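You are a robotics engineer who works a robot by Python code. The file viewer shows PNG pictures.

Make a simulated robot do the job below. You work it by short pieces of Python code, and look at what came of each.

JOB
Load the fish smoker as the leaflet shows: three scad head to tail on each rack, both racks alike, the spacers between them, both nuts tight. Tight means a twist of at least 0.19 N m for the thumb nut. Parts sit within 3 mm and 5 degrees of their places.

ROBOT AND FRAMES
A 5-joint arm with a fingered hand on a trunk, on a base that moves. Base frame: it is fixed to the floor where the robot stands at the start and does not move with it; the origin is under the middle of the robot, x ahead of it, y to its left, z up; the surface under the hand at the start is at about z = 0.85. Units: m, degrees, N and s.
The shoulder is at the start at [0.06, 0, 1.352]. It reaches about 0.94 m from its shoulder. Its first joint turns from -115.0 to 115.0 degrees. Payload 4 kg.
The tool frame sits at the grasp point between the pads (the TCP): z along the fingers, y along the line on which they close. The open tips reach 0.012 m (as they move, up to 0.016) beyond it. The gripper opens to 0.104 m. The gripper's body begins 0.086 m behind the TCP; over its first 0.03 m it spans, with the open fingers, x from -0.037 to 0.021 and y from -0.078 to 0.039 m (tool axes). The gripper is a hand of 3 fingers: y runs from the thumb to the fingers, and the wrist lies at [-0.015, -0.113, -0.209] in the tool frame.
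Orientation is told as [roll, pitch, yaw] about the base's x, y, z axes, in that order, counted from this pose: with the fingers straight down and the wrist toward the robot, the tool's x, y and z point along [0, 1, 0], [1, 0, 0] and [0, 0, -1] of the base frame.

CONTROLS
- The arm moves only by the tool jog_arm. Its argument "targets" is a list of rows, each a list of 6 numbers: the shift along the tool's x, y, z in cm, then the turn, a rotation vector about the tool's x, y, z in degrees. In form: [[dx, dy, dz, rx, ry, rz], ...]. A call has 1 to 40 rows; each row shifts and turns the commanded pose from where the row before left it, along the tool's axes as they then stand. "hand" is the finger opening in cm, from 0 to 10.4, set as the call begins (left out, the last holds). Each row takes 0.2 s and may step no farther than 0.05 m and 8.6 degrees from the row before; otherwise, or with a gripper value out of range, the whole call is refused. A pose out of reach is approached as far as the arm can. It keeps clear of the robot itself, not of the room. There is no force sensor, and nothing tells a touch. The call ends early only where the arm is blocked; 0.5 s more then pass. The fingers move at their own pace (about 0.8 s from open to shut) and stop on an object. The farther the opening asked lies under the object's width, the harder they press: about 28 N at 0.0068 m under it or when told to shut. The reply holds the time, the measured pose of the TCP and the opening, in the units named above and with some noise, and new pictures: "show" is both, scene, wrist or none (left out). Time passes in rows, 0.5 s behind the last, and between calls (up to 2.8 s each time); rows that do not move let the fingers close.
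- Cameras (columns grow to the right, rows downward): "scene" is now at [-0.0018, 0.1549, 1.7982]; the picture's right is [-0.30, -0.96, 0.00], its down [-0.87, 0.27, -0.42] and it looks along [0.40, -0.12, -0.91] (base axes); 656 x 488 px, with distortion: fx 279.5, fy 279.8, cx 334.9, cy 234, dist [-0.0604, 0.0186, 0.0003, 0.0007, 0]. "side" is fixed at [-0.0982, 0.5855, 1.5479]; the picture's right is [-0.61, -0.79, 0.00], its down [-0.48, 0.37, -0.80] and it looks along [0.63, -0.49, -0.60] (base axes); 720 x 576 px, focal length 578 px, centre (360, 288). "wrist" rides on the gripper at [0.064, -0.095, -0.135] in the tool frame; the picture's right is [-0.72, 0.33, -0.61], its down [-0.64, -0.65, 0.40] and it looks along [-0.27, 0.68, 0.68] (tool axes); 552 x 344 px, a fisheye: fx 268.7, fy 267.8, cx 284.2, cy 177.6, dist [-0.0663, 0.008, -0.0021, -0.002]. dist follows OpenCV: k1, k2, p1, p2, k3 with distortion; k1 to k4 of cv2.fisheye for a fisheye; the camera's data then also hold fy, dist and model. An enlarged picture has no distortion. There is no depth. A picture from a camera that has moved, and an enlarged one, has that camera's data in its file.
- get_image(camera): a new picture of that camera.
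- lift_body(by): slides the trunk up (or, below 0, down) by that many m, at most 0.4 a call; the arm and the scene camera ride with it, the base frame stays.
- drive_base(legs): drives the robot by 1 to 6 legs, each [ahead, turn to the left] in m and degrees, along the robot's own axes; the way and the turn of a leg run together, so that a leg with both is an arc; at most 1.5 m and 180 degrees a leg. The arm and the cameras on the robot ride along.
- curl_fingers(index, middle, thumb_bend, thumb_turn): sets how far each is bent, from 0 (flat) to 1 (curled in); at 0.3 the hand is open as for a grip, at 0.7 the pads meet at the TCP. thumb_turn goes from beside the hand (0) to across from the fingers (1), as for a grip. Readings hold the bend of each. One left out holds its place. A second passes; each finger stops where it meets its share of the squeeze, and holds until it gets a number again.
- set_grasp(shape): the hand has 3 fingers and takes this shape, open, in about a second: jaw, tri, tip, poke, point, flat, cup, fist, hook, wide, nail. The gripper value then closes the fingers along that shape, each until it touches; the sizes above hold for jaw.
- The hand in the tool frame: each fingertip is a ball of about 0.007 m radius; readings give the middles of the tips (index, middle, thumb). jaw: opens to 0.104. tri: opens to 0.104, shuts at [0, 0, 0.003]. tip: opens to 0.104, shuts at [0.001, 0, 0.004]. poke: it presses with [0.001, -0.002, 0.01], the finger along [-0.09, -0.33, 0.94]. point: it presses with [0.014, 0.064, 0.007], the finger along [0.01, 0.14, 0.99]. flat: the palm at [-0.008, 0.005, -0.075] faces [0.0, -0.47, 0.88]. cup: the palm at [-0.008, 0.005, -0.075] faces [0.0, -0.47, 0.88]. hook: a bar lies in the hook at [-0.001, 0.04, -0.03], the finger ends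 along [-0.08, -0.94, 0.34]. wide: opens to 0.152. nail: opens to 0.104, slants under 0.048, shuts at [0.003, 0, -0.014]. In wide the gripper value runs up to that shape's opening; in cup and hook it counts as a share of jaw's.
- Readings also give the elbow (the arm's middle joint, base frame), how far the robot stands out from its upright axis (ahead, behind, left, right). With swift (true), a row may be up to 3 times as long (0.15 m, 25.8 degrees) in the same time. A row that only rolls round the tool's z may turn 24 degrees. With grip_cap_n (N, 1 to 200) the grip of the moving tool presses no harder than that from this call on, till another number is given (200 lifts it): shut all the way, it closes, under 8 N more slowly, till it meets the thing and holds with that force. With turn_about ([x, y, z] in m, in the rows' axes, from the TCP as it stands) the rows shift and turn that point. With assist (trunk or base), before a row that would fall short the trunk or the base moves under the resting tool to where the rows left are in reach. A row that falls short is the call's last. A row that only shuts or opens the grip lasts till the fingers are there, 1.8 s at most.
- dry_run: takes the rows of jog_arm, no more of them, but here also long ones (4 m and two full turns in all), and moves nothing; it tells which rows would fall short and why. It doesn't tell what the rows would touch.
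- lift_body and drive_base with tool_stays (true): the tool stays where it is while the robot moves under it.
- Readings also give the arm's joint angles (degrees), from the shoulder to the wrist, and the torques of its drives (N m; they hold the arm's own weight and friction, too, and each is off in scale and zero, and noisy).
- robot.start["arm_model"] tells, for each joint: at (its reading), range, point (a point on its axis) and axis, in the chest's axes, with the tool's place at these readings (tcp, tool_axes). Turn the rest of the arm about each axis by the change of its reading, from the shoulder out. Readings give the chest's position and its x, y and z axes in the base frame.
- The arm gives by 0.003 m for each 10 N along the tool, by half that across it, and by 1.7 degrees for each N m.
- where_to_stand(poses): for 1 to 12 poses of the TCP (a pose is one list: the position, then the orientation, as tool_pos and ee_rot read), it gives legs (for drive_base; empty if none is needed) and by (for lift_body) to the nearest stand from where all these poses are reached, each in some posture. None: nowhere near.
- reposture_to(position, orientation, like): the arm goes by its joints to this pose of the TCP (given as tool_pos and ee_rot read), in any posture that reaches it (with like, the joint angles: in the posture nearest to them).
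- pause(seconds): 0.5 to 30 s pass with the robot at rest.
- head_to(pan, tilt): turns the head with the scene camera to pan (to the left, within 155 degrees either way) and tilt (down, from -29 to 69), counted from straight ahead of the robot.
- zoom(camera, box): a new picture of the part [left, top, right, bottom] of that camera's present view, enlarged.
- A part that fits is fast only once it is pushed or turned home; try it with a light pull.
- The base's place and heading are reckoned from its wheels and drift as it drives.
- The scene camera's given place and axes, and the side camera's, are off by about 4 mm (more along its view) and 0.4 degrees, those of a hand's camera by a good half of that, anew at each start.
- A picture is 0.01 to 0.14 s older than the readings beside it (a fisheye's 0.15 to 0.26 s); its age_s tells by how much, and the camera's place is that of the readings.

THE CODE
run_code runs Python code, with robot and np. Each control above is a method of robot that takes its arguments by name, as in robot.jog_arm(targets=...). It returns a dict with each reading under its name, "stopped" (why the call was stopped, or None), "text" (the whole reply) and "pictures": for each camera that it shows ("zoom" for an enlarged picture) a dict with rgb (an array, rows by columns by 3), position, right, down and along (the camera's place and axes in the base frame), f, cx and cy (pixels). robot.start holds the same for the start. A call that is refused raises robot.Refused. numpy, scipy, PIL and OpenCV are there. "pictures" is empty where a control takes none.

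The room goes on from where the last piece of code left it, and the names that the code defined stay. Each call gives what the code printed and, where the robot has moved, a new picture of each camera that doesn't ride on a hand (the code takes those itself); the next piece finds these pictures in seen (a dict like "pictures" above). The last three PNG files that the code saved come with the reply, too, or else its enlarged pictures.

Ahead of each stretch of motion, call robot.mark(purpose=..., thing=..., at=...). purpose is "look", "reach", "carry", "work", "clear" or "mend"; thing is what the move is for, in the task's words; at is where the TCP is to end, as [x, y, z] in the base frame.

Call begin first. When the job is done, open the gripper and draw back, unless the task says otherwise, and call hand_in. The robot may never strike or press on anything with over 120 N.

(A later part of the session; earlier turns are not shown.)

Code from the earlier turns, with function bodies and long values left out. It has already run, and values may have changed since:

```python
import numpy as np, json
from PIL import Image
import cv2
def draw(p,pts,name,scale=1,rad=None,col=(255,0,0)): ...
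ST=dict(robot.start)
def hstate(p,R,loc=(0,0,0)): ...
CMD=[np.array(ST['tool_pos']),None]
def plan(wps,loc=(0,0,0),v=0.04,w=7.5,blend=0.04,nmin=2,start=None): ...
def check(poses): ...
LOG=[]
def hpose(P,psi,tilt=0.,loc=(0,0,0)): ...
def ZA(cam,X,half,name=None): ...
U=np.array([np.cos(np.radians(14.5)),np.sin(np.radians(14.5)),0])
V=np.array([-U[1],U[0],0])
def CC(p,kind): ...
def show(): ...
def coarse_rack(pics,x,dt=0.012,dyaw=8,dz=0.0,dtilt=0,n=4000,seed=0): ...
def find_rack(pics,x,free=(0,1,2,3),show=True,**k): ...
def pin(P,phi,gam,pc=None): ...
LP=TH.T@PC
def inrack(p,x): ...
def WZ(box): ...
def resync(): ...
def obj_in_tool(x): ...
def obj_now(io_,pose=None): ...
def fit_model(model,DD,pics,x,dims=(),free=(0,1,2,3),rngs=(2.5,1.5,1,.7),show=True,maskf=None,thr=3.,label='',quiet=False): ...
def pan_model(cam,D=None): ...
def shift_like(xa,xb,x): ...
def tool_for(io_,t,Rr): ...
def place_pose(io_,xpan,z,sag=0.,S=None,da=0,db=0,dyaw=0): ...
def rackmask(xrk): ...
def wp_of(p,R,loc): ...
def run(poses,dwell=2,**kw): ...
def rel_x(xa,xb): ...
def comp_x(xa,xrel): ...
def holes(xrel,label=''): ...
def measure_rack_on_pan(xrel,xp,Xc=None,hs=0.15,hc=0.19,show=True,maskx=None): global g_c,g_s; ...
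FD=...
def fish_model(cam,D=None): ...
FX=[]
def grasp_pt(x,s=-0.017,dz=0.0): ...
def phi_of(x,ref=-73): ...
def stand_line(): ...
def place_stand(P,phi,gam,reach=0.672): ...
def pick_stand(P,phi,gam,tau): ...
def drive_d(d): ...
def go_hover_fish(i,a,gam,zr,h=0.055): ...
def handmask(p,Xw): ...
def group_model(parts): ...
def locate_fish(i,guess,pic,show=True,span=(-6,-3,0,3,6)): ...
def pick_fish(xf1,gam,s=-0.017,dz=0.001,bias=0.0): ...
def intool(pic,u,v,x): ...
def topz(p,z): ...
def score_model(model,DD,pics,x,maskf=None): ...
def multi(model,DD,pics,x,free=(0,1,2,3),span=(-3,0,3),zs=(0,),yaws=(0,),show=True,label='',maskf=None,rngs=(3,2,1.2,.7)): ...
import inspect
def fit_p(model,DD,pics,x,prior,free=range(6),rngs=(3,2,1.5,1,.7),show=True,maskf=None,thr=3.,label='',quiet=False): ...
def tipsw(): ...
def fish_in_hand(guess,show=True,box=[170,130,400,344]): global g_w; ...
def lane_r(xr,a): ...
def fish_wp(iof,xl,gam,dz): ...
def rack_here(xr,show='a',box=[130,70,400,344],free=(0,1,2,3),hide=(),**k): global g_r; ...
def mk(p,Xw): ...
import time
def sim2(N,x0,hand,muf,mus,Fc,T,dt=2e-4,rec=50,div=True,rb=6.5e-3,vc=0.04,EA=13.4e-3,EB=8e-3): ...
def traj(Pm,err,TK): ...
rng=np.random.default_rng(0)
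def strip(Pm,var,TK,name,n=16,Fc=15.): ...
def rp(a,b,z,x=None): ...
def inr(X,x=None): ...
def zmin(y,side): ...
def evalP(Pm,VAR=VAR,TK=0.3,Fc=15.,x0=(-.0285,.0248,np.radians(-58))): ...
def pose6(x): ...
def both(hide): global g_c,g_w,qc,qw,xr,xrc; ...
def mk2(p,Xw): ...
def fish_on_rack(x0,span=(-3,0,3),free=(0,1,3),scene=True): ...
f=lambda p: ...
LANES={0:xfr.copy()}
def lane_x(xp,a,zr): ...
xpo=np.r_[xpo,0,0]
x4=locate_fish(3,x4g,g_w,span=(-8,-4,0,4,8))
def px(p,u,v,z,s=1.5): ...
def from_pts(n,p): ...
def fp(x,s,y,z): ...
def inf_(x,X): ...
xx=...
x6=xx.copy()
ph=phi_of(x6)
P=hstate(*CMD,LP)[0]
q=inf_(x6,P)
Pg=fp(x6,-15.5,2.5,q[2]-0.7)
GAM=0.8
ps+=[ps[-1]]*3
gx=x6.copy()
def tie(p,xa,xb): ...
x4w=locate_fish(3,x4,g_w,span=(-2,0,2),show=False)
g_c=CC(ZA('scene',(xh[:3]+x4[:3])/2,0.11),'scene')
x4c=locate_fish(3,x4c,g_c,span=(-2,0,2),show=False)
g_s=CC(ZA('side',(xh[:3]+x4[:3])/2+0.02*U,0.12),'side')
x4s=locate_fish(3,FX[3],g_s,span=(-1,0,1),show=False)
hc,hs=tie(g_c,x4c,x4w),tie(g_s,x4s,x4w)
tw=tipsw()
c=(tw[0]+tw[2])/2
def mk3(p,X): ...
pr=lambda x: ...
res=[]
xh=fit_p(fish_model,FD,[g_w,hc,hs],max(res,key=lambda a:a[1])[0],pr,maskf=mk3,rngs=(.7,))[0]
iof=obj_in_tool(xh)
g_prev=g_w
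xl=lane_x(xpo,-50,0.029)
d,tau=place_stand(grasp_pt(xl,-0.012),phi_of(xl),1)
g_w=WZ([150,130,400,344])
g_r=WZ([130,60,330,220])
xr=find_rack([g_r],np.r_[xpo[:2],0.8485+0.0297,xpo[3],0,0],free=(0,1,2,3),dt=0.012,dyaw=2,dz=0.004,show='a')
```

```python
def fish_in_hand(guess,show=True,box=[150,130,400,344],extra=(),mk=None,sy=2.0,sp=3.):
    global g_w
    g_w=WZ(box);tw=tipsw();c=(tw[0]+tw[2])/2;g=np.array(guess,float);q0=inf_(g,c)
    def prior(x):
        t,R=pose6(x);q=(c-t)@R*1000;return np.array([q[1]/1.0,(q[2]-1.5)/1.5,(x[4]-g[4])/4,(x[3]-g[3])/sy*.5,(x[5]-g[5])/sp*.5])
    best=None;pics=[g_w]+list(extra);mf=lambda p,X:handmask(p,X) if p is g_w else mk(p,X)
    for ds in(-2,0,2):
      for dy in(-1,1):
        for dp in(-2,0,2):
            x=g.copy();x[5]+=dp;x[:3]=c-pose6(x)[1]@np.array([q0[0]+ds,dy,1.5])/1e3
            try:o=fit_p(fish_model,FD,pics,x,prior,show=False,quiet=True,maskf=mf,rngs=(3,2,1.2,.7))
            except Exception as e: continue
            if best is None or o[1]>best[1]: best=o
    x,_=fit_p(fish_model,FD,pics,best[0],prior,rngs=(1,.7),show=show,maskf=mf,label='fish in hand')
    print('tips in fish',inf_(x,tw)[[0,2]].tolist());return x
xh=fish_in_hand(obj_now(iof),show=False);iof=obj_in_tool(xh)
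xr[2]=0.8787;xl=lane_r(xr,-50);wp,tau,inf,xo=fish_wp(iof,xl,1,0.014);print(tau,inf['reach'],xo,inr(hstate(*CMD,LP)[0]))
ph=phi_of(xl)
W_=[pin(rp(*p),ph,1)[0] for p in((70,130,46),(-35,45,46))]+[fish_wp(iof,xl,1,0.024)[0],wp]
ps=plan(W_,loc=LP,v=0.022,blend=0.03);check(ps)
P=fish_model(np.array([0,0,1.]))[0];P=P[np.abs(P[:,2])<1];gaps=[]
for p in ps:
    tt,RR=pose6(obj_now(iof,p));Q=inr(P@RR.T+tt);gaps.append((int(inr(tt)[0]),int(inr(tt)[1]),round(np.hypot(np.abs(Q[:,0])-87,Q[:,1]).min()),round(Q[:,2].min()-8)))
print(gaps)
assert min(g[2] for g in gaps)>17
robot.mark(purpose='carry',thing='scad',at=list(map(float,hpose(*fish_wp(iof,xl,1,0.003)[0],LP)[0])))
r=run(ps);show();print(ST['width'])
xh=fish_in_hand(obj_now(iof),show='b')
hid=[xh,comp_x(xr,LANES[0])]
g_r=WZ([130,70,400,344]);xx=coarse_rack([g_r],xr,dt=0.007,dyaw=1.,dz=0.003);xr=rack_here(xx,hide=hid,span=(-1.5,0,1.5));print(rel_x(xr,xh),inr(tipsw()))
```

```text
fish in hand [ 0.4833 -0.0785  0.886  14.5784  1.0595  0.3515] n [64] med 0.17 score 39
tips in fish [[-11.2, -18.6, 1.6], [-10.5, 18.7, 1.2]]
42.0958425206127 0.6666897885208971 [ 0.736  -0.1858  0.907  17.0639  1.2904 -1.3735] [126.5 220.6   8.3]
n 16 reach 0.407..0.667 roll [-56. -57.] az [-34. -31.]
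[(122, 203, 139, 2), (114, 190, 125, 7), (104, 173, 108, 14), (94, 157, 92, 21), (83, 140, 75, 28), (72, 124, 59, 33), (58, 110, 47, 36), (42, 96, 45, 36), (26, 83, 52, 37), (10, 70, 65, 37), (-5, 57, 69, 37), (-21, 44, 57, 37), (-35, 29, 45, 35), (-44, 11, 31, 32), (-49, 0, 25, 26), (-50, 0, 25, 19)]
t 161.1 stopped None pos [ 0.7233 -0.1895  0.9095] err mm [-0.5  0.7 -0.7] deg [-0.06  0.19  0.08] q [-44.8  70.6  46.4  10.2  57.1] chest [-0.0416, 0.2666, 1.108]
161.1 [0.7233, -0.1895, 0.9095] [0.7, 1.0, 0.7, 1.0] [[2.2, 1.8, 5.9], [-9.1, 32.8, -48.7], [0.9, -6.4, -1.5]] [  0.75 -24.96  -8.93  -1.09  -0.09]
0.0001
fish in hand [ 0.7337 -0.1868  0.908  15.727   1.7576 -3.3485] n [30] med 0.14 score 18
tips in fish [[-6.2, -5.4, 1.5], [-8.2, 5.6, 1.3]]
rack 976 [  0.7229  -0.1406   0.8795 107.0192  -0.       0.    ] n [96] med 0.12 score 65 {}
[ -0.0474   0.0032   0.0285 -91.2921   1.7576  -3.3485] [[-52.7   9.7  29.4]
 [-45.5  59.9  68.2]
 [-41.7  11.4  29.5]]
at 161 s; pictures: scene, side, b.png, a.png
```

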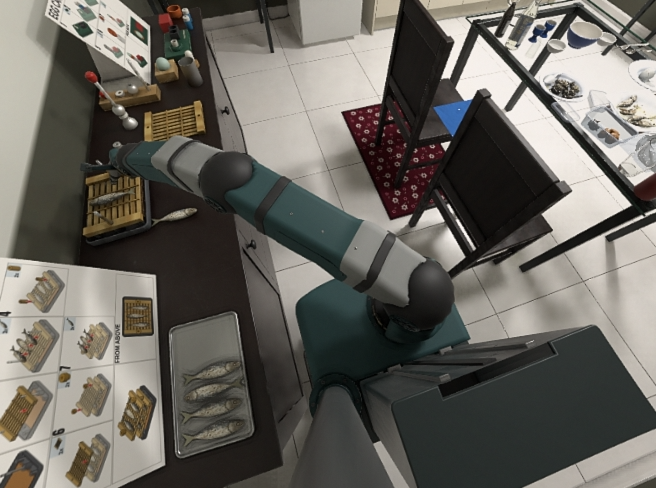

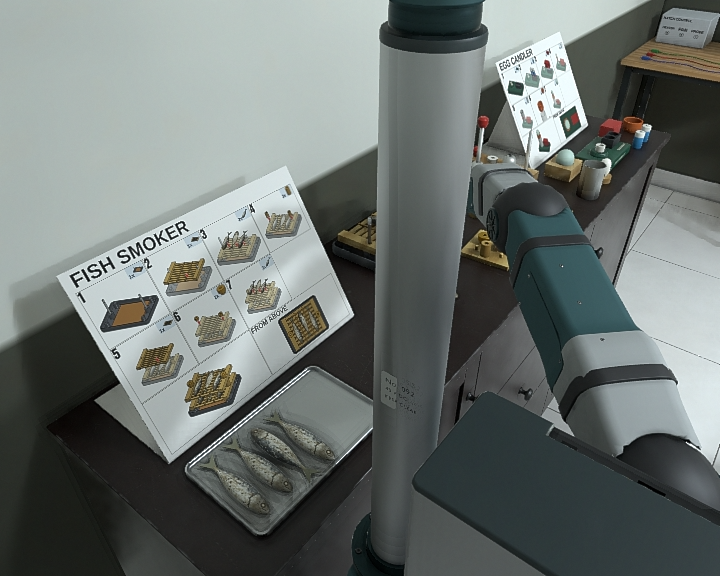

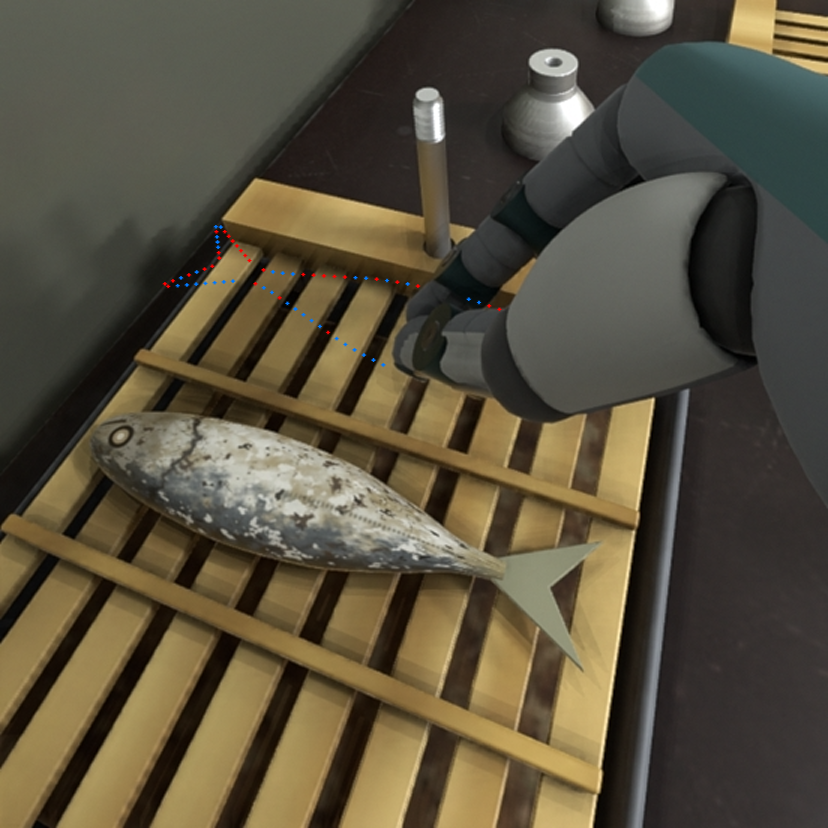

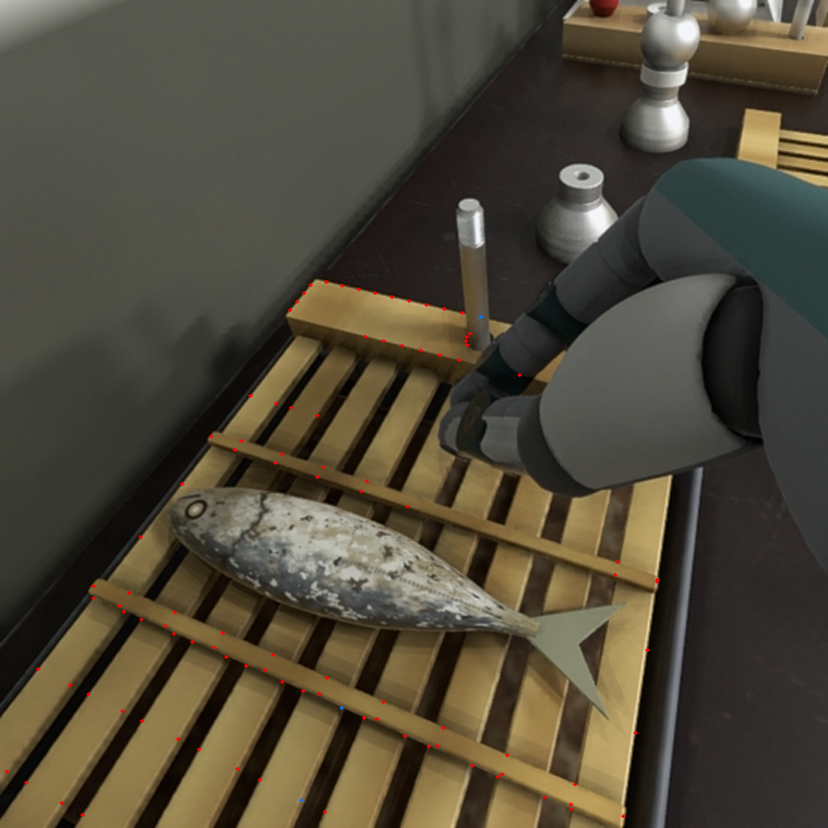

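```python
g_w=WZ([130,130,400,344]);qw=inrack(g_w,xr)
xm=multi(fish_model,FD,[qw],np.array([0,0,.014,90,0,0]),free=(0,1,3),span=(-1.5,0,1.5),show='a',label='middle fish',rngs=(1.5,1,.7))
xm2=fit_model(fish_model,FD,[qw],xm,free=range(6),show=False,rngs=(1,.7))[0];LANES[0]=xm
g_c=CC(ZA('scene',rp(90,150,-20),0.11),'scene');Image.fromarray(cv2.resize(g_c['rgb'],None,fx=1.5,fy=1.5,interpolation=cv2.INTER_CUBIC)).save('b.png')
for l in LOG:
    if l['shape']=='nail': print(l['time_s'],l['width'],np.round(1000*np.array(l['fingertips'])[[0,2]],1).tolist(),l['bend'])
```

```text
middle fish 851 [-0.0012  0.0002  0.014  91.1975  0.      0.    ] n [110] med 0.18 score 66 {}
 [-0.0012  0.0002  0.014  91.0756  4.7514 -0.6216] n [109] med 0.13 score 77 {}
91.4 0.095 [[0.3, 54.2, 3.9], [-0.2, -57.3, 2.2]] [0.33, 0.93, 0.33, 0.98]
93.5 0.0355 [[2.2, 23.9, -13.2], [0.7, -25.6, -15.5]] [0.69, 0.93, 0.46, 1.0]
94.0 0.0364 [[1.8, 25.0, -13.6], [0.7, -25.6, -15.5]] [0.67, 0.93, 0.46, 1.0]
at 161 s; pictures: a.png, b.png
```

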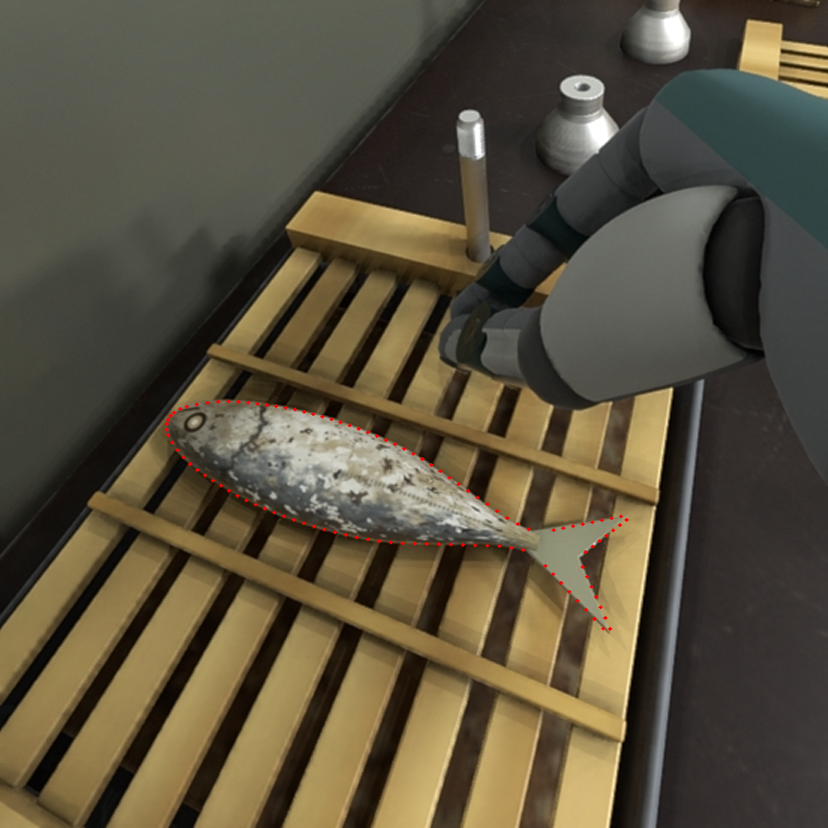

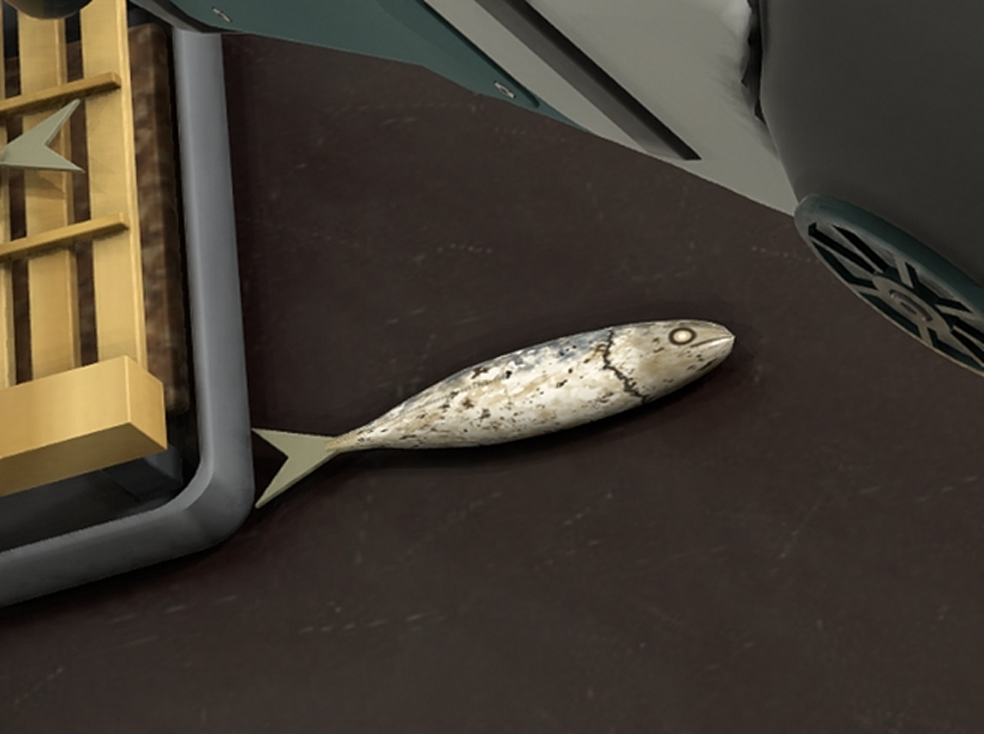

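```python
src=inspect.getsource(sim2).replace('def sim2(','def sim3(').replace("pos=[(yc-s[0]*dy,zc-s[0]*dz)","zc=np.maximum(zc,np.maximum(.006+ZI+s[0]*dz,.006+ZT-s[1]*dz));pos=[(yc-s[0]*dy,zc-s[0]*dz)").replace("EB=8e-3)","EB=8e-3,ZI=8.3e-3,ZT=9.4e-3)").replace("Fi[0],Fi[1]]","Fi[0],Fi[1],zc*1e3+0*y,yc*1e3+0*y]")
exec(src)
def traj3(Pm,err,TK,t0=0.35):
    K=Pm.reshape(len(Pm),-1,3)
    def hand(t):
        u=max(t-t0,0)/TK;i=min(int(u),K.shape[1]-2);f=min(u-i,1);k=K[:,i]*(1-f)+K[:,i+1]*f
        return (k[:,1]+err[:,0])/1e3,(6+k[:,2]+err[:,1])/1e3,np.radians(k[:,0]+err[:,2]),np.full(len(Pm),.024 if t<.005 else .010)
    return hand
VAR3=np.array([[.2,.2,0,0,0],[.2,.5,1,1,1],[.3,.3,-1,1,-1],[.3,.7,0,-1,1],[.45,.45,1,-1,-1],[.45,.8,0,1,0],[.8,.6,0,0,1],[.8,.9,0,-1,-1]])
def eval3(Pm,VAR=VAR3,TK=0.3,Fc=6.,**k):
    n=len(Pm);v=len(VAR);PP=np.repeat(Pm,v,0);VV=np.tile(VAR,(n,1));K=Pm.shape[1]//3
    o=sim3(n*v,(0,.014,0),traj3(PP,VV[:,2:],TK),VV[:,0],VV[:,1],Fc,0.35+TK*(K-1)+0.15,dt=3e-4,rec=40,vc=0.06,div=False,**k)
    return o.reshape(len(o),9,n,v)
def score3(o):
    th=np.abs(o[-4:,2]).mean(0);held=(o[-1,3]+o[-1,4]>22);s=(90-np.minimum(np.abs(th-90),90))*np.where(held,1,.2);return s.mean(1)+.3*s.min(1)
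mu_=np.array([12,0,12, 4,0,8, -3,6,8, 0,8,11.]);sd=np.array([9,0,3, 8,6,4, 6,10,4, 3,12,2.])
t0=time.time()
for gen in range(12):
    Pm=mu_+sd*rng.standard_normal((300,12));Pm[:,0::3]=np.clip(Pm[:,0::3],-12,32)
    o=eval3(Pm);sc=score3(o);el=np.argsort(-sc)[:30];mu_=Pm[el].mean(0);sd=0.4*sd+0.7*Pm[el].std(0)
    print(gen,round(time.time()-t0),round(sc[el[0]]),np.round(o[-1,2,el[0]]),np.round(Pm[el[0]],0))
    if time.time()-t0>100: break
print(mu_.round(1),sd.round(1))
```

```text
0 7 105 [ -94.  -97. -100. -100. -101. -104.  -87.  -88.] [24.  0. 12.  9.  6. 14.  5. 22. 10. -1. 21. 13.]
1 13 109 [-90. -91. -93. -93. -93. -97. -80. -79.] [22.  0. 10. -1. 11. 14.  5. 24.  8.  1. -7. 11.]
2 20 111 [-91. -90. -91. -95. -90. -96. -83. -81.] [23.  0. 10.  9. 10. 14.  1. 21.  7.  1. 34. 12.]
3 26 112 [-91. -89. -90. -84. -84. -86. -87. -88.] [20.  0.  9.  4. 16. 18.  1. 10.  7. -0. 40.  7.]
4 32 113 [-89. -89. -89. -89. -85. -92. -85. -89.] [19.  0. 10. 12. 10. 17. -5. 20.  6.  2. 27.  8.]
5 39 112 [-92. -90. -92. -86. -86. -84. -88. -84.] [19.  0.  9.  8.  7. 17.  2. 10.  8. -1. 34.  7.]
6 45 112 [-90. -89. -92. -94. -93. -96. -87. -94.] [20.  0. 12. -2. 14. 20.  5. 30.  0.  1. 19. 14.]
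7 51 114 [-89. -87. -89. -91. -87. -92. -87. -86.] [23.  0. 13.  5. 12. 14.  1. 27. -3.  3. 32.  9.]
8 57 115 [-90. -90. -90. -91. -88. -89. -87. -93.] [20.  0. 12. -7. 15. 19.  1. 18.  3.  1. 51. 11.]
9 63 114 [-90. -90. -91. -89. -91. -91. -86. -88.] [23.  0.  9. -5. 19. 16.  5. 19.  2.  1. 39.  8.]
10 69 115 [-90. -90. -91. -90. -90. -90. -87. -92.] [23.  0.  9. -6. 19. 17.  1. 20.  0.  0. 99.  3.]
11 75 115 [-92. -90. -92. -88. -89. -90. -90. -88.] [23.  0. 11. -4. 14. 14.  7. 13.  0. -1. 63.  5.]
[23.2  0.   9.8 -2.7 16.9 16.6  2.  19.1 -2.4  0.4 64.1  7.7] [ 1.3  0.   2.2  5.8  6.3  2.1  5.   6.4  4.   2.  24.5  5.2]
at 161 s; pictures: none, as the robot has not moved
```

```python
def strip3(Pm,var,TK,name,n=16,Fc=6.):
    Pm=np.array(Pm,float)[None];o=eval3(Pm,np.array([var]),TK,Fc)[:,:,0,0];h=traj3(Pm,np.array([var[2:]]),TK)
    S_=4;im=np.full((200*4,440*4,3),255,np.uint8)
    for j,i in enumerate(np.linspace(0,len(o)-1,n).astype(int)):
        ox,oy=440*(j%4)+260,200*(j//4)+190;q=lambda y,z:(int(ox-y*S_),int(oy-z*S_))
        g=float(h(i*40*3e-4)[2][0]);y,z,th,s0,s1,F0,F1,zc,yc=o[i]
        cv2.line(im,q(60,6),q(-40,6),(0,0,0),1)
        cv2.ellipse(im,q(y,z),(int(13.4*S_),8*S_),th,0,360,(0,0,200),2);cv2.line(im,q(y,z),q(y-8*np.sin(np.radians(th)),z+8*np.cos(np.radians(th))),(0,0,200),2)
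        for s,c in((-s0,(200,0,0)),(s1,(0,150,0))): cv2.circle(im,q(yc+s*np.cos(g),zc+s*np.sin(g)),7*S_,c,2)
        cv2.putText(im,'%.2fs th%.0f F%.0f %.0f'%(i*.012,th,F0,F1),(ox-250,oy-165),0,.7,(0,0,0),1)
    Image.fromarray(im).resize((1320,600)).save(name)
Pm=[];lab=[]
for g0 in(12,16,20,24):
  for g1 in(-4,2):
    lab.append((g0,g1))
    for L,z1 in((0,0),(15,0),(15,11),(15,13)):
        Pm.append([g0,0,0,g1,L,z1,g1,L,max(z1,11.5)])
o=eval3(np.array(Pm,float),TK=0.8)
for i,l in enumerate(lab): print(l,' | '.join(' '.join('%3d'%-a for a in o[-1,2,i*4+j]) for j in range(4)))
strip3([23,0,10,-3,17,16,2,19,0,0,30,8],[.35,.5,0,0,0],0.5,'a.png');strip3([20,0,0,-4,15,0,-4,15,11.5],[.35,.5,0,0,0],0.8,'b.png')
```

```text
(12, -4)  28   0  86 104 102  45  16  17 |  27   0 104  98  87  89  48  44 |  27   0 104  98  87  89  48  44 |  27   0 104  98  87  89  47  44
(12, 2)  12   0  90  94  93  40  11  11 |  12   0  94  85  77  72  37  36 |  12   0  94  85  77  72  15  36 |  12   0  94  85  77  72  14  31
(16, -4)   0 160 138  96  95  50  18  18 |   0  95 101  85  84  83  64  60 |   0  96 101  85  84  83  64  60 |   0  97 101  85  84  82  60  59
(16, 2)   0 163 116  44  86  45  13  13 |   0  88  91  86  78  82  56  55 |   0  90  89  84  78  77  50  54 |   0  89  90  81  74  74  44  50
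(20, -4) 179 153 356  48  40  50  18  19 | 110  95 101  86  86  85  69  68 | 111  96 101  86  86  85  68  68 | 108  97 101  85  86  84  66  68
(20, 2) 179 154 246  42  34  45  14  14 |  88  88  92  86  81  86  69  67 |  89  86  92  84  81  81  62  66 |  90  84  90  81  79  80  57  61
(24, -4)  26 355 179  46  32  49  17  18 |   0  95 100  86  87  85  68  68 |   0  97 101  86  87  85  68  68 |   0  95  99  84  87  84  64  69
(24, 2)  15 360  36  40  28  44  13  14 |   0  88  92  85  78  85  70  68 |   0  84  92  83  77  81  62  67 |   0  82  89  81  76  80  58  63
at 161 s; pictures: a.png, b.png
```

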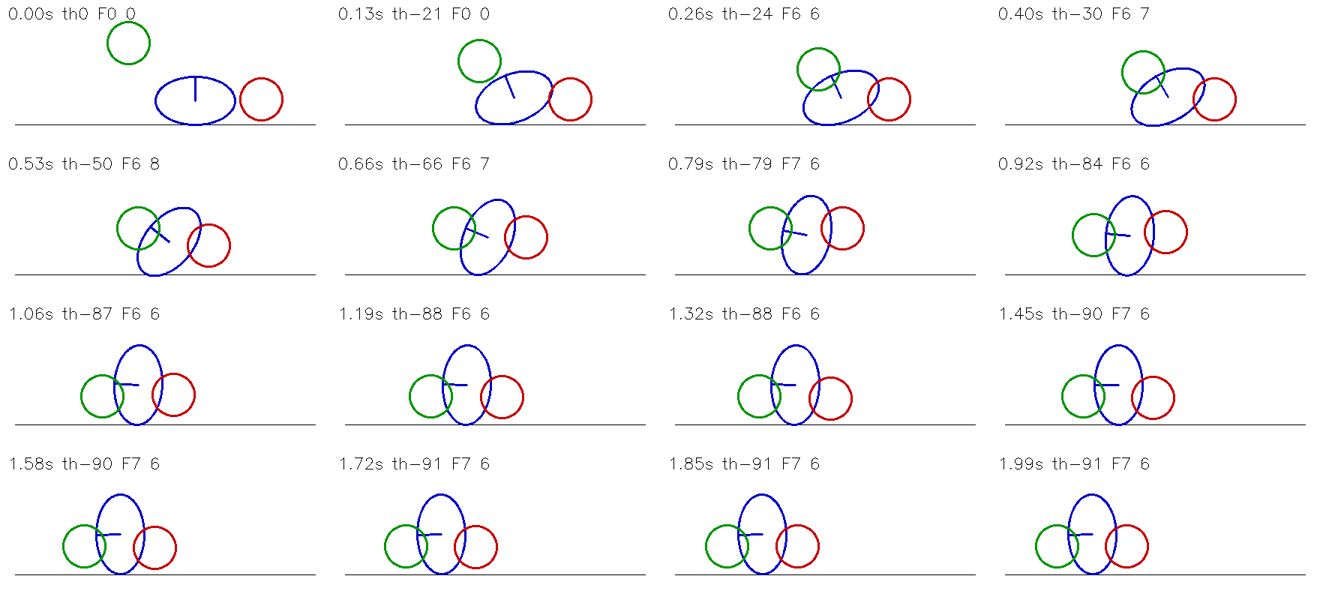

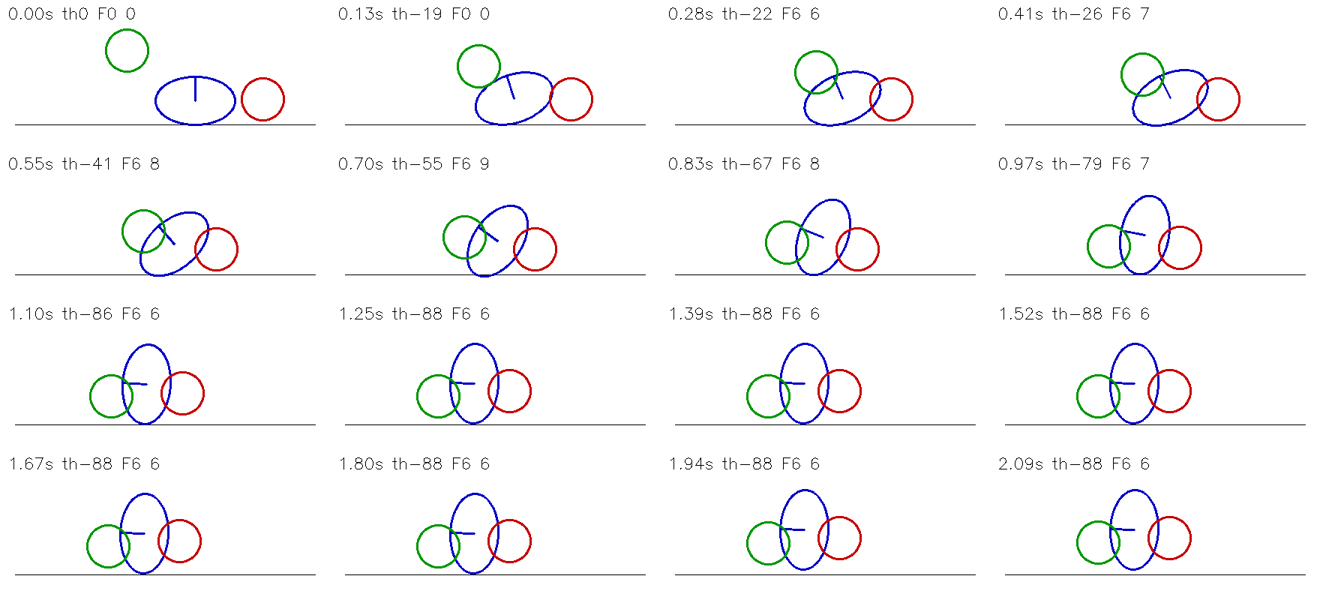

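```python
def final3(o,g):
    y,z,th,s0,s1,F0,F1,zc,yc=o;off=-(y-yc)*np.sin(np.radians(g))+(z-zc)*np.cos(np.radians(g))
    return off,(th-g+90),(s0+s1>22)
VAR3=np.array([[.2,.2,0,0,0],[.2,.5,1,1,1],[.3,.3,-1,1,-1],[.3,.3,0,-1,0],[.3,.7,0,-1,1],[.45,.45,1,-1,-1],[.45,.45,1,1,1],[.45,.8,0,1,0],[.8,.6,0,0,1],[.8,.9,0,-1,-1]])
Pm=[];lab=[]
for g0 in(10,14,18,22):
  for z0,z1 in((0,0),(0,13),(0,15),(16,14)):
    lab.append((g0,z0,z1))
    for L in(12,24): Pm.append([g0,0,z0,g0,L,z1,g0,L,z1+10])
Pm=np.array(Pm,float);o=eval3(Pm,VAR3,TK=0.8)
off,dev,held=final3(o[int((0.35+0.8)/.012)],Pm[:,:1]);h2=final3(o[-1],Pm[:,:1])[2]
for i,l in enumerate(lab): print(l,' | '.join(' '.join('%3d/%2d%s'%(np.clip(a,-99,99),np.clip(b,-9,9),' ' if c else 'x') for a,b,c in zip(dev[i*2+j],off[i*2+j],h2[i*2+j])) for j in range(2)))
```

```text
(10, 0, 0) -14/ 9x  72/ 9x  75/-3   73/-3    5/ 3   72/-3   69/-3   68/-3   78/-3   77/-3  | -13/ 9x  68/ 9x  75/-3   73/-3    6/ 3   72/-3   69/-3   68/-3   78/-3   77/-3 
(10, 0, 13) -14/ 9x  72/ 9x  64/-6x  70/-4x   5/ 4   68/-4x  61/-5x  59/-5x  74/-5x  79/-3  | -13/ 9x  68/ 9x  64/-6x  70/-4x   6/ 3   68/-4x  61/-5x  58/-5x  74/-5x  79/-3 
(10, 0, 15) -14/ 9x  72/ 9x  59/-7x  64/-6x   5/ 4   61/-5x  55/-7x  53/-6x  65/-6x  79/-3  | -13/ 9x  68/ 9x  59/-7x  64/-6x   6/ 3   61/-5x  55/-7x  53/-6x  65/-6x  79/-3 
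(10, 16, 14)  78/-8x  70/-8x  75/-8x  68/-6x  22/-1   67/-6x  70/-8x  60/-7x  67/-6x  65/-5x |  78/-8x  70/-8x  75/-8x  68/-6x  11/ 0   67/-6x  70/-8x  57/-3x  67/-6x  61/-5x
(14, 0, 0)  76/ 7x   2/ 2   69/-4   12/ 1   21/ 0   63/-4   61/-4   31/ 0   73/-4   72/-4  |  76/ 9x   2/ 2   69/-4   12/ 1   21/ 0   63/-4   61/-4   31/ 0   73/-4   72/-4 
(14, 0, 13)  76/ 5x   2/ 2   62/-6x  12/ 1   19/ 0   63/-4x  56/-6x  25/-2   72/-5x  72/-4x |  76/ 8x   2/ 2   62/-6x  12/ 1   20/ 0   63/-4x  56/-6x  24/-2   72/-5x  72/-4x
(14, 0, 15)  76/ 3x   2/ 2   56/-8x  12/ 1   19/ 0   57/-5x  50/-7x  18/-3   64/-7x  66/-6x |  76/ 6x   2/ 2   56/-8x  12/ 1   20/ 0   57/-5x  50/-7x  18/-3   64/-7x  65/-5x
(14, 16, 14)  75/-8x  60/-9x  72/-9x  62/-6x   7/ 0   62/-6x  65/-9x  23/-4x  61/-7x  58/-5x |  75/-8x  60/-9x  72/-9x  62/-6x   0/ 0   61/-6x  65/-9x   1/-2x  61/-7x  58/-5x
(18, 0, 0)   6/ 0   14/ 0   60/-5   22/ 0   20/ 0   56/-5   56/-5   30/-1   69/-6   68/-5  |   6/ 0   14/ 0   20/ 0   22/ 0   20/ 0   56/-5   56/-5   30/-1   69/-6   68/-5 
(18, 0, 13)   6/ 0    9/-1   55/-7x  22/ 0   20/ 0   56/-5x  53/-6x  26/-2   69/-6x  68/-5x |   6/ 0    9/-1   12/-2   21/ 0   20/ 0   56/-5x  53/-6x  25/-2   69/-6x  68/-5x
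(18, 0, 15)   6/ 0    9/-1   49/-8x  14/-2   14/-2   52/-6x  47/-8x  19/-4   63/-7x  63/-6x |   6/ 0    9/-1   10/-2   14/-2   14/-2   52/-6x  47/-8x  19/-4   63/-7x  63/-6x
(18, 16, 14)  72/-9x  -2/-2x  69/-9x  55/-7x   3/ 0   54/-6x  58/-9x  21/-5x  56/-7x  51/-5x |  72/-9x  -8/-2x  69/-9x  55/-7x  -4/ 0   54/-6x  58/-9x  -7/-2x  55/-7x  51/-5x
(22, 0, 0)  56/-7   10/-1   53/-6   53/-6   13/-1   52/-6   52/-6   21/-2   65/-7   63/-6  |  56/-7   10/-1   53/-6   53/-6   13/-1   52/-6   52/-6   21/-2   65/-7   63/-6 
(22, 0, 13)  54/-7x   7/-2   50/-7x  53/-6x  13/-1   52/-6x  50/-7x  21/-3   65/-7x  63/-6x |  54/-7x   7/-2   50/-7x  53/-6x  13/-1   52/-6x  50/-7x  21/-2   65/-7x  63/-6x
(22, 0, 15)  57/-9x   6/-2   43/-9x  50/-7x  14/-1   50/-7x  44/-9x  17/-3   60/-8x  61/-7x |  57/-9x   7/-2   43/-9x  50/-7x  14/-1   50/-7x  44/-9x  17/-3   60/-8x  61/-7x
(22, 16, 14)  69/-9x  -5/-2x  66/-9x  50/-7x   0/-1   47/-7x  51/-9x   2/-3x  52/-8x  47/-5x |  69/-9x -11/-2x  66/-9x  50/-7x  -8/ 0   47/-7x  51/-9x -11/-2x  52/-8x  47/-5x
at 161 s; pictures: none, as the robot has not moved
```

```python
VAR3=np.array([[.15,.2,0,0,0],[.15,.5,0,1,0],[.25,.25,1,1,1],[.25,.5,1,-1,1],[.35,.35,-1,1,-1],[.35,.35,0,-1,0],[.35,.7,0,-1,1],[.5,.4,1,-1,-1],[.5,.8,0,1,0],[.8,.6,0,0,1]])
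def mkP(Q):
    g0,z0,gm,ym,zm,g1,y1,z1=Q.T;o=0*g0;return np.stack([g0,o,z0,gm,ym,zm,g1,y1,z1],1)
def sc4(Q,ret=False):
    Pm=mkP(Q);o=eval3(Pm,VAR3,TK=0.5,Fc=4.5);off,dev,held=final3(o[-1],Pm[:,6:7])
    s=np.where(held,60-np.minimum(np.abs(dev),50)-3*np.abs(off),-30);t=s.mean(1)+.3*s.min(1)-0.5*np.abs(Q[:,6])-0.5*(Q[:,0]-Q[:,5])
    return (t,off,dev,held,o) if ret else t
mu_=np.array([21,13,10,9,14,1,16,14.]);sd=np.array([3,2,4,4,2,3,5,1.5])
t0=time.time()
for gen in range(12):
    Q=mu_+sd*rng.standard_normal((240,8));Q[:,5]=np.clip(Q[:,5],-3,8);sc=sc4(Q);el=np.argsort(-sc)[:24];mu_=Q[el].mean(0);sd=0.4*sd+0.7*Q[el].std(0)
    if time.time()-t0>70: break
print(mu_.round(1),sd.round(1))
Qs=np.array([mu_,mu_.round(),[21,13,11,8,14,1,16,14],[22,14,11,9,15,0,18,14]]);t,off,dev,held,o=sc4(Qs,True)
for i in range(len(Qs)): print(Qs[i].round(1),round(t[i]),dev[i].round().tolist(),off[i].round(1).tolist(),held[i].all(),'fish y',o[-1,0,i].round().tolist(),'zc',o[28,7,i].round().tolist())
strip3(mkP(Qs[:1])[0],[.35,.5,0,0,0],0.5,'a.png',Fc=4.5)
```

```text
[25.9 11.2  3.9  6.1 13.7  7.4 21.7 12. ] [1.  1.4 4.  1.8 0.7 1.  1.7 0.3]
[25.9 11.2  3.9  6.1 13.7  7.4 21.7 12. ] 49 [1.0, 2.0, 3.0, 1.0, 1.0, 1.0, -2.0, -0.0, -7.0, 8.0] [1.0, 0.1, -0.1, 2.1, -0.0, 2.0, 2.1, 2.0, 0.1, 0.6] True fish y [23.0, 22.0, 24.0, 23.0, 21.0, 22.0, 22.0, 23.0, 22.0, 21.0] zc [19.0, 20.0, 19.0, 20.0, 19.0, 20.0, 20.0, 20.0, 20.0, 20.0]
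[26. 11.  4.  6. 14.  7. 22. 12.] 49 [0.0, -1.0, 1.0, -1.0, -0.0, 0.0, -4.0, -1.0, -9.0, 8.0] [1.0, 0.1, -0.1, 2.2, 0.0, 2.1, 2.1, 2.0, 0.0, 0.6] True fish y [23.0, 23.0, 24.0, 23.0, 22.0, 22.0, 22.0, 23.0, 22.0, 21.0] zc [19.0, 20.0, 19.0, 20.0, 20.0, 20.0, 20.0, 20.0, 20.0, 20.0]
[21. 13. 11.  8. 14.  1. 16. 14.] 21 [0.0, 1.0, 29.0, -2.0, 22.0, 8.0, 1.0, 18.0, 10.0, 58.0] [-0.8, -1.8, -3.3, 0.2, -2.8, 0.0, 0.1, -0.4, -2.2, -5.3] True fish y [18.0, 17.0, 19.0, 18.0, 16.0, 18.0, 17.0, 18.0, 16.0, 16.0] zc [19.0, 20.0, 20.0, 19.0, 20.0, 19.0, 19.0, 19.0, 20.0, 20.0]
[22. 14. 11.  9. 15.  0. 18. 14.] 18 [2.0, -4.0, 30.0, -7.0, 23.0, 4.0, -4.0, 29.0, 0.0, 52.0] [-0.8, -1.9, -3.5, 0.1, -3.0, 0.0, 0.1, -1.2, -2.1, -5.1] True fish y [19.0, 19.0, 22.0, 20.0, 18.0, 20.0, 19.0, 20.0, 18.0, 18.0] zc [20.0, 21.0, 21.0, 19.0, 21.0, 19.0, 19.0, 19.0, 21.0, 20.0]
at 161 s; pictures: a.png
```

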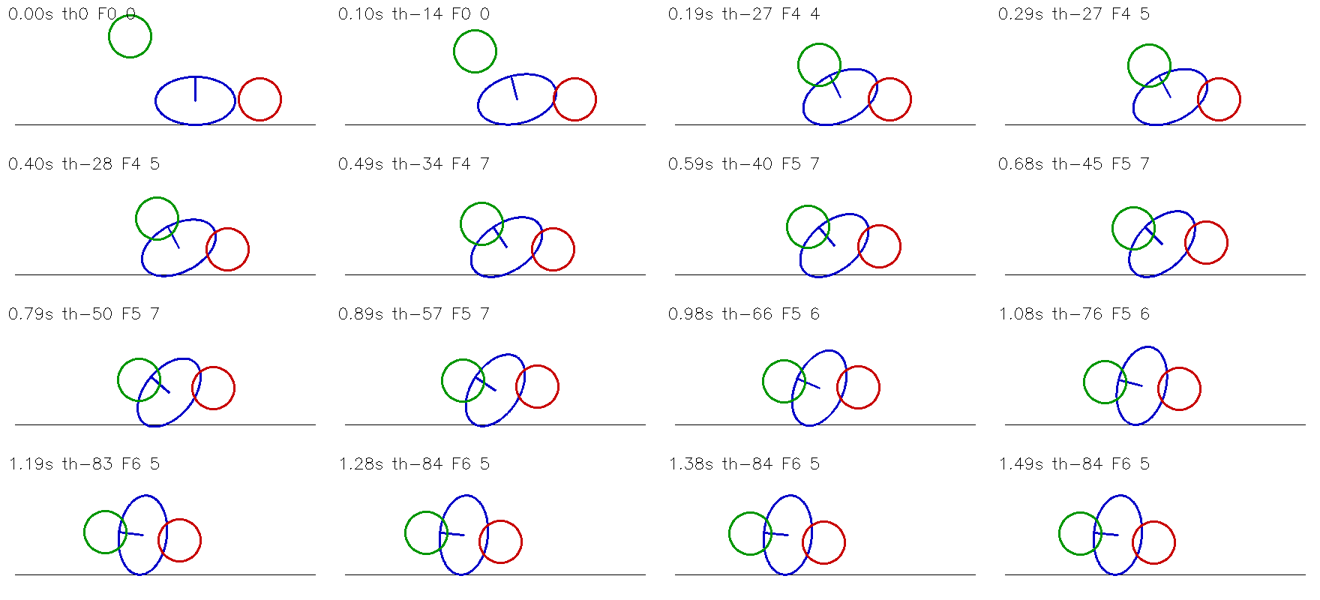

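```python
z=0.8485+0.008
g_r2=CC(ZA('scene',xr[:3],0.11),'scene');xrc=find_rack([g_r2],xr,free=(0,1,2,3),dt=0.008,dyaw=1,dz=0.005,show=False)
hc=tie(g_c,xrc,xr);z=xr[2]-0.0295+0.008
x0=from_pts(px(hc,734,339,z),px(hc,330,444,z));x6=fit_model(fish_model,FD,[hc],x0,free=(0,1,3),rngs=(1.5,1,.6),show='a')[0];print(rel_x(xr,x6))
ph=phi_of(x6)
for g in(26,15,4,7): print(g,pin(fp(x6,-16,0,6),ph,g)[1:])
W_=[pin(rp(-45,20,48),phi_of(xl),1)[0],pin(rp(40,110,52),ph,12)[0],pin(fp(x6,-16,0,42),ph,26)[0],pin(fp(x6,-16,0,28),ph,26)[0]]
ps=plan(W_,loc=LP,v=0.04,blend=0.025);check(ps);print([inr(p[0]).round().tolist() for p in ps])
```

```text
score 186 rack [  0.7227  -0.1366   0.8825 106.9835  -0.       0.    ] n [256] med res mm 0.10 {}
len 110.8 (112.5)
 [ 0.5498 -0.0929  0.858  15.8884  0.      0.    ] n [110] med 0.24 score 53 {}
[  0.0962   0.1516  -0.0215 -91.1308   0.       0.    ]
26 (13.05967368704849, {'az': np.float64(-32.02892221926721), 'roll': np.float64(-48.95937536939054), 'lat': np.float64(-3.326572534611393e-16), 'reach': np.float64(0.5863627284282303)})
15 (26.53441788487625, {'az': np.float64(-32.11969717312715), 'roll': np.float64(-54.01341198520175), 'lat': np.float64(3.4958724891190854e-15), 'reach': np.float64(0.5202419159665816)})
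4 (38.822630934433235, {'az': np.float64(-32.15588649879036), 'roll': np.float64(-56.62317844977952), 'lat': np.float64(6.545228391734711e-15), 'reach': np.float64(0.4714381391307592)})
7 (35.69748610149836, {'az': np.float64(-32.15048171972264), 'roll': np.float64(-56.19719816143972), 'lat': np.float64(-7.563324778517736e-14), 'reach': np.float64(0.4823158860720554)})
n 9 reach 0.582..0.660 roll [-57. -49.] az [-31. -32.]
[[-46.0, 20.0, 44.0], [-27.0, 41.0, 52.0], [-2.0, 68.0, 53.0], [23.0, 95.0, 54.0], [47.0, 120.0, 50.0], [65.0, 138.0, 41.0], [82.0, 155.0, 31.0], [94.0, 167.0, 21.0], [95.0, 168.0, 10.0]]
at 161 s; pictures: a.png
```

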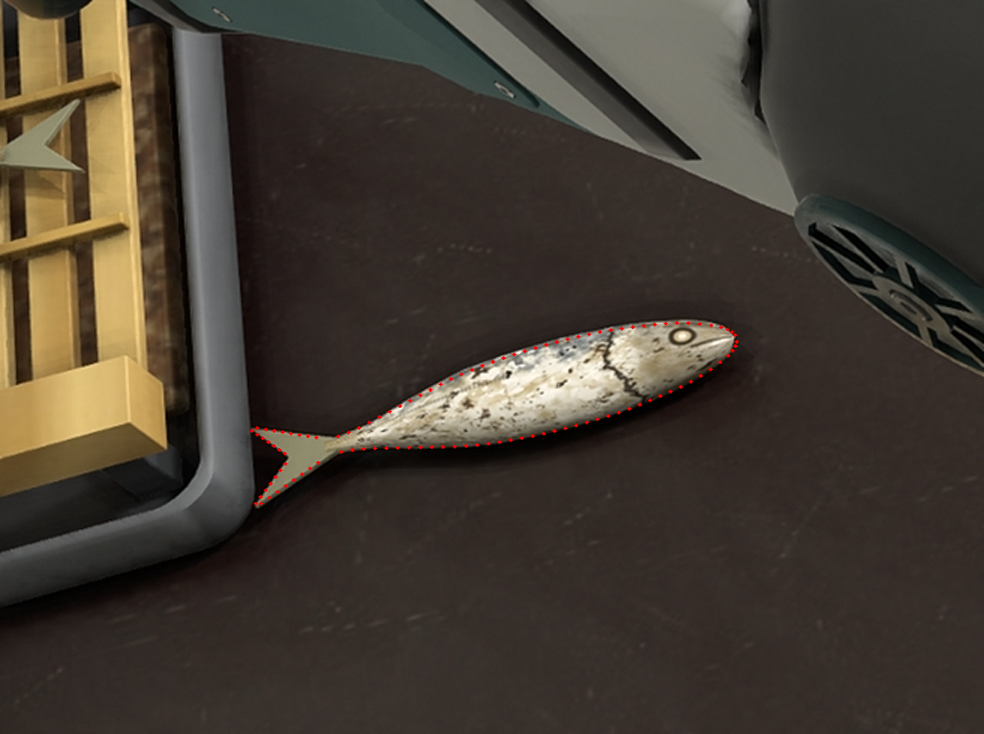

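```python
robot.mark(purpose='mend',thing='scad',at=list(map(float,fp(x6,-16,0,8))))
r=run(ps,hand=3.4);show();print(inf_(x6,tipsw()))
g_w=WZ([130,130,400,344])
xx=multi(fish_model,FD,[g_w],x6,free=(0,1,2,3),span=(-3,0,3),yaws=(-2,0,2),label='fish6',maskf=handmask,show=True,rngs=(2.5,1.5,1,.7));print(inf_(xx,tipsw()))
g_c=CC(ZA('scene',xx[:3],0.09),'scene');draw(tie(g_c,xrc,xr),tipsw(),'b.png',1.3,.007)
```

```text
t 163.4 stopped None pos [ 0.5339 -0.0967  0.8884] err mm [-0.2  2.2 -0.7] deg [-0.04 -0.24 -0.29] q [-43.5  48.9  78.3  36.9  49.3] chest [-0.0417, 0.2666, 1.108]
163.4 [0.5339, -0.0967, 0.8884] [0.57, 0.93, 0.57, 1.0] [[-0.1, 16.9, 18.1], [-7.4, 25.3, -41.2], [0.4, -21.7, -13.2]] [  1.08 -20.33  -7.76  -0.56  -0.15]
[[-15.9 -21.6  16.6]
 [-34.9 -17.2  73.7]
 [-15.8  22.3  40. ]]
fish6 678 [ 0.5491 -0.0943  0.8593 16.5093  0.      0.    ] n [75] med 0.11 score 54 {}
[[-15.1 -20.3  15.3]
 [-34.  -15.7  72.4]
 [-14.5  23.5  38.8]]
at 163 s; pictures: scene, side, a.png, b.png
```

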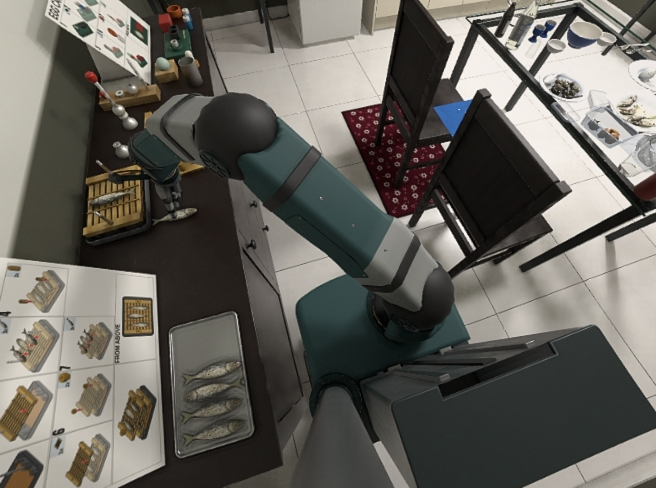

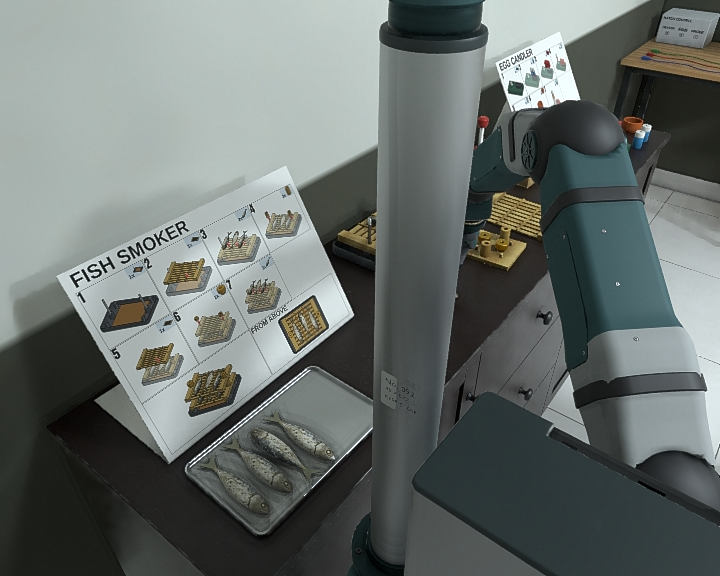

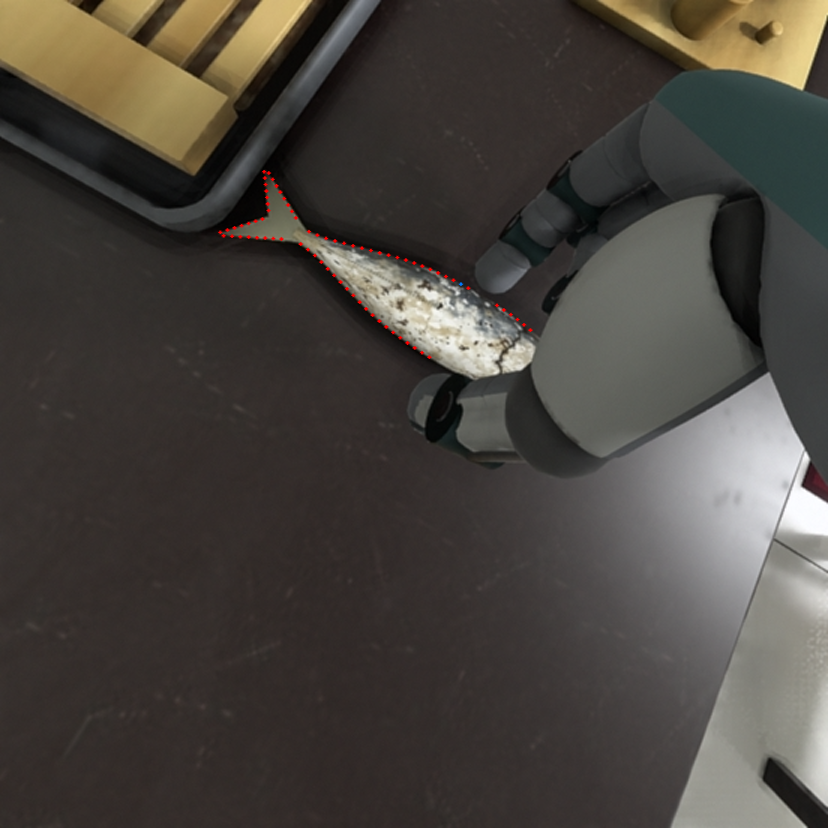

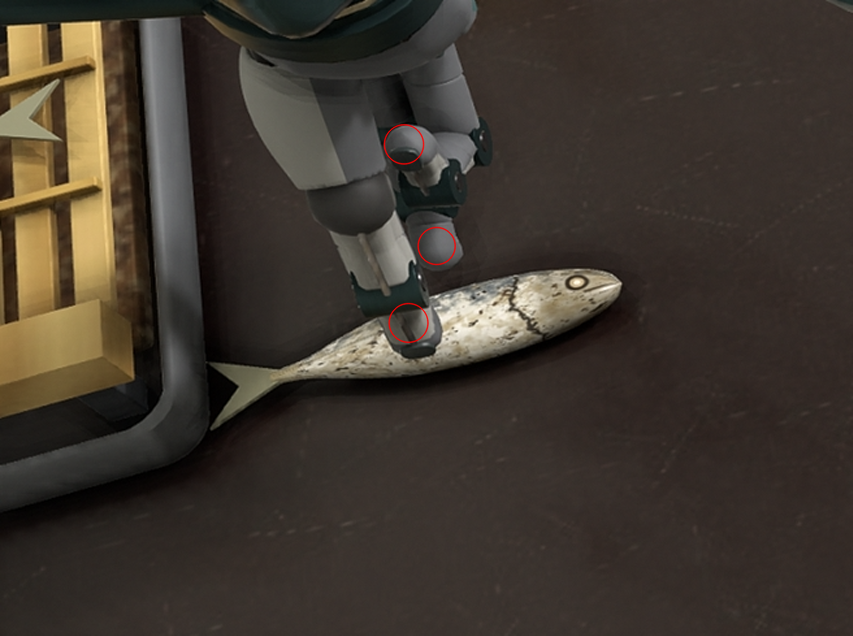

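```python
x6=xx.copy();x6[2]=0.8586;ph=phi_of(x6);S0_=-16
ps=plan([pin(fp(x6,S0_,-0.8,12.6),ph,24)[0]],loc=LP,v=0.012,nmin=2)
r=run(ps,dwell=0);show();print(inf_(x6,tipsw())[[0,2]])
ps=plan([pin(fp(x6,S0_,-0.8,7.2),ph,24)[0]],loc=LP,v=0.002,nmin=4)
r=run(ps,hand=0,grip_cap_n=4.5,dwell=1);show();print(ST['width'],inf_(x6,tipsw())[[0,2]])
def look(X,h=0.08,box=[150,130,380,344]):
    global g_w,g_c
    g_w=WZ(box);Image.fromarray(cv2.resize(g_w['rgb'],None,fx=1.4,fy=1.4,interpolation=cv2.INTER_CUBIC)).save('a.png')
    g_c=CC(ZA('scene',X,h),'scene');Image.fromarray(cv2.resize(g_c['rgb'],None,fx=1.3,fy=1.3,interpolation=cv2.INTER_CUBIC)).save('b.png')
look(x6[:3])
```

```text
t 164.3 stopped None pos [ 0.5333 -0.0989  0.8738] err mm [-0.2  2.2 -0.5] deg [ 0.02 -0.06  0.06] q [-43.2  49.1  81.2  31.3  49. ] chest [-0.0417, 0.2665, 1.108]
164.3 [0.5333, -0.0989, 0.8738] [0.57, 0.93, 0.57, 1.0] [[-0.1, 16.9, 18.1], [-7.4, 25.3, -41.2], [0.4, -21.7, -13.2]] [  0.87 -21.21  -7.72  -0.62  -0.09]
[[-15.9 -22.8   1.9]
 [-15.9  21.9  23.9]]
t 166.9 stopped None pos [ 0.5338 -0.0995  0.8726] err mm [0.3 1.6 3.7] deg [-0.11  0.01  0.11] q [-43.2  49.5  80.7  31.4  49. ] chest [-0.0423, 0.2686, 1.1077]
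166.9 [0.5338, -0.0995, 0.8726] [0.7, 0.98, 0.7, 1.0] [[2.1, -1.8, 4.8], [-8.0, 28.9, -45.3], [0.4, -8.5, -3.4]] [ -0.06 -15.71  -5.7   -0.22  -0.16]
0.0 [[-13.6  -1.8   5.9]
 [-15.9   6.8  11.8]]
at 167 s; pictures: scene, side, a.png, b.png
```

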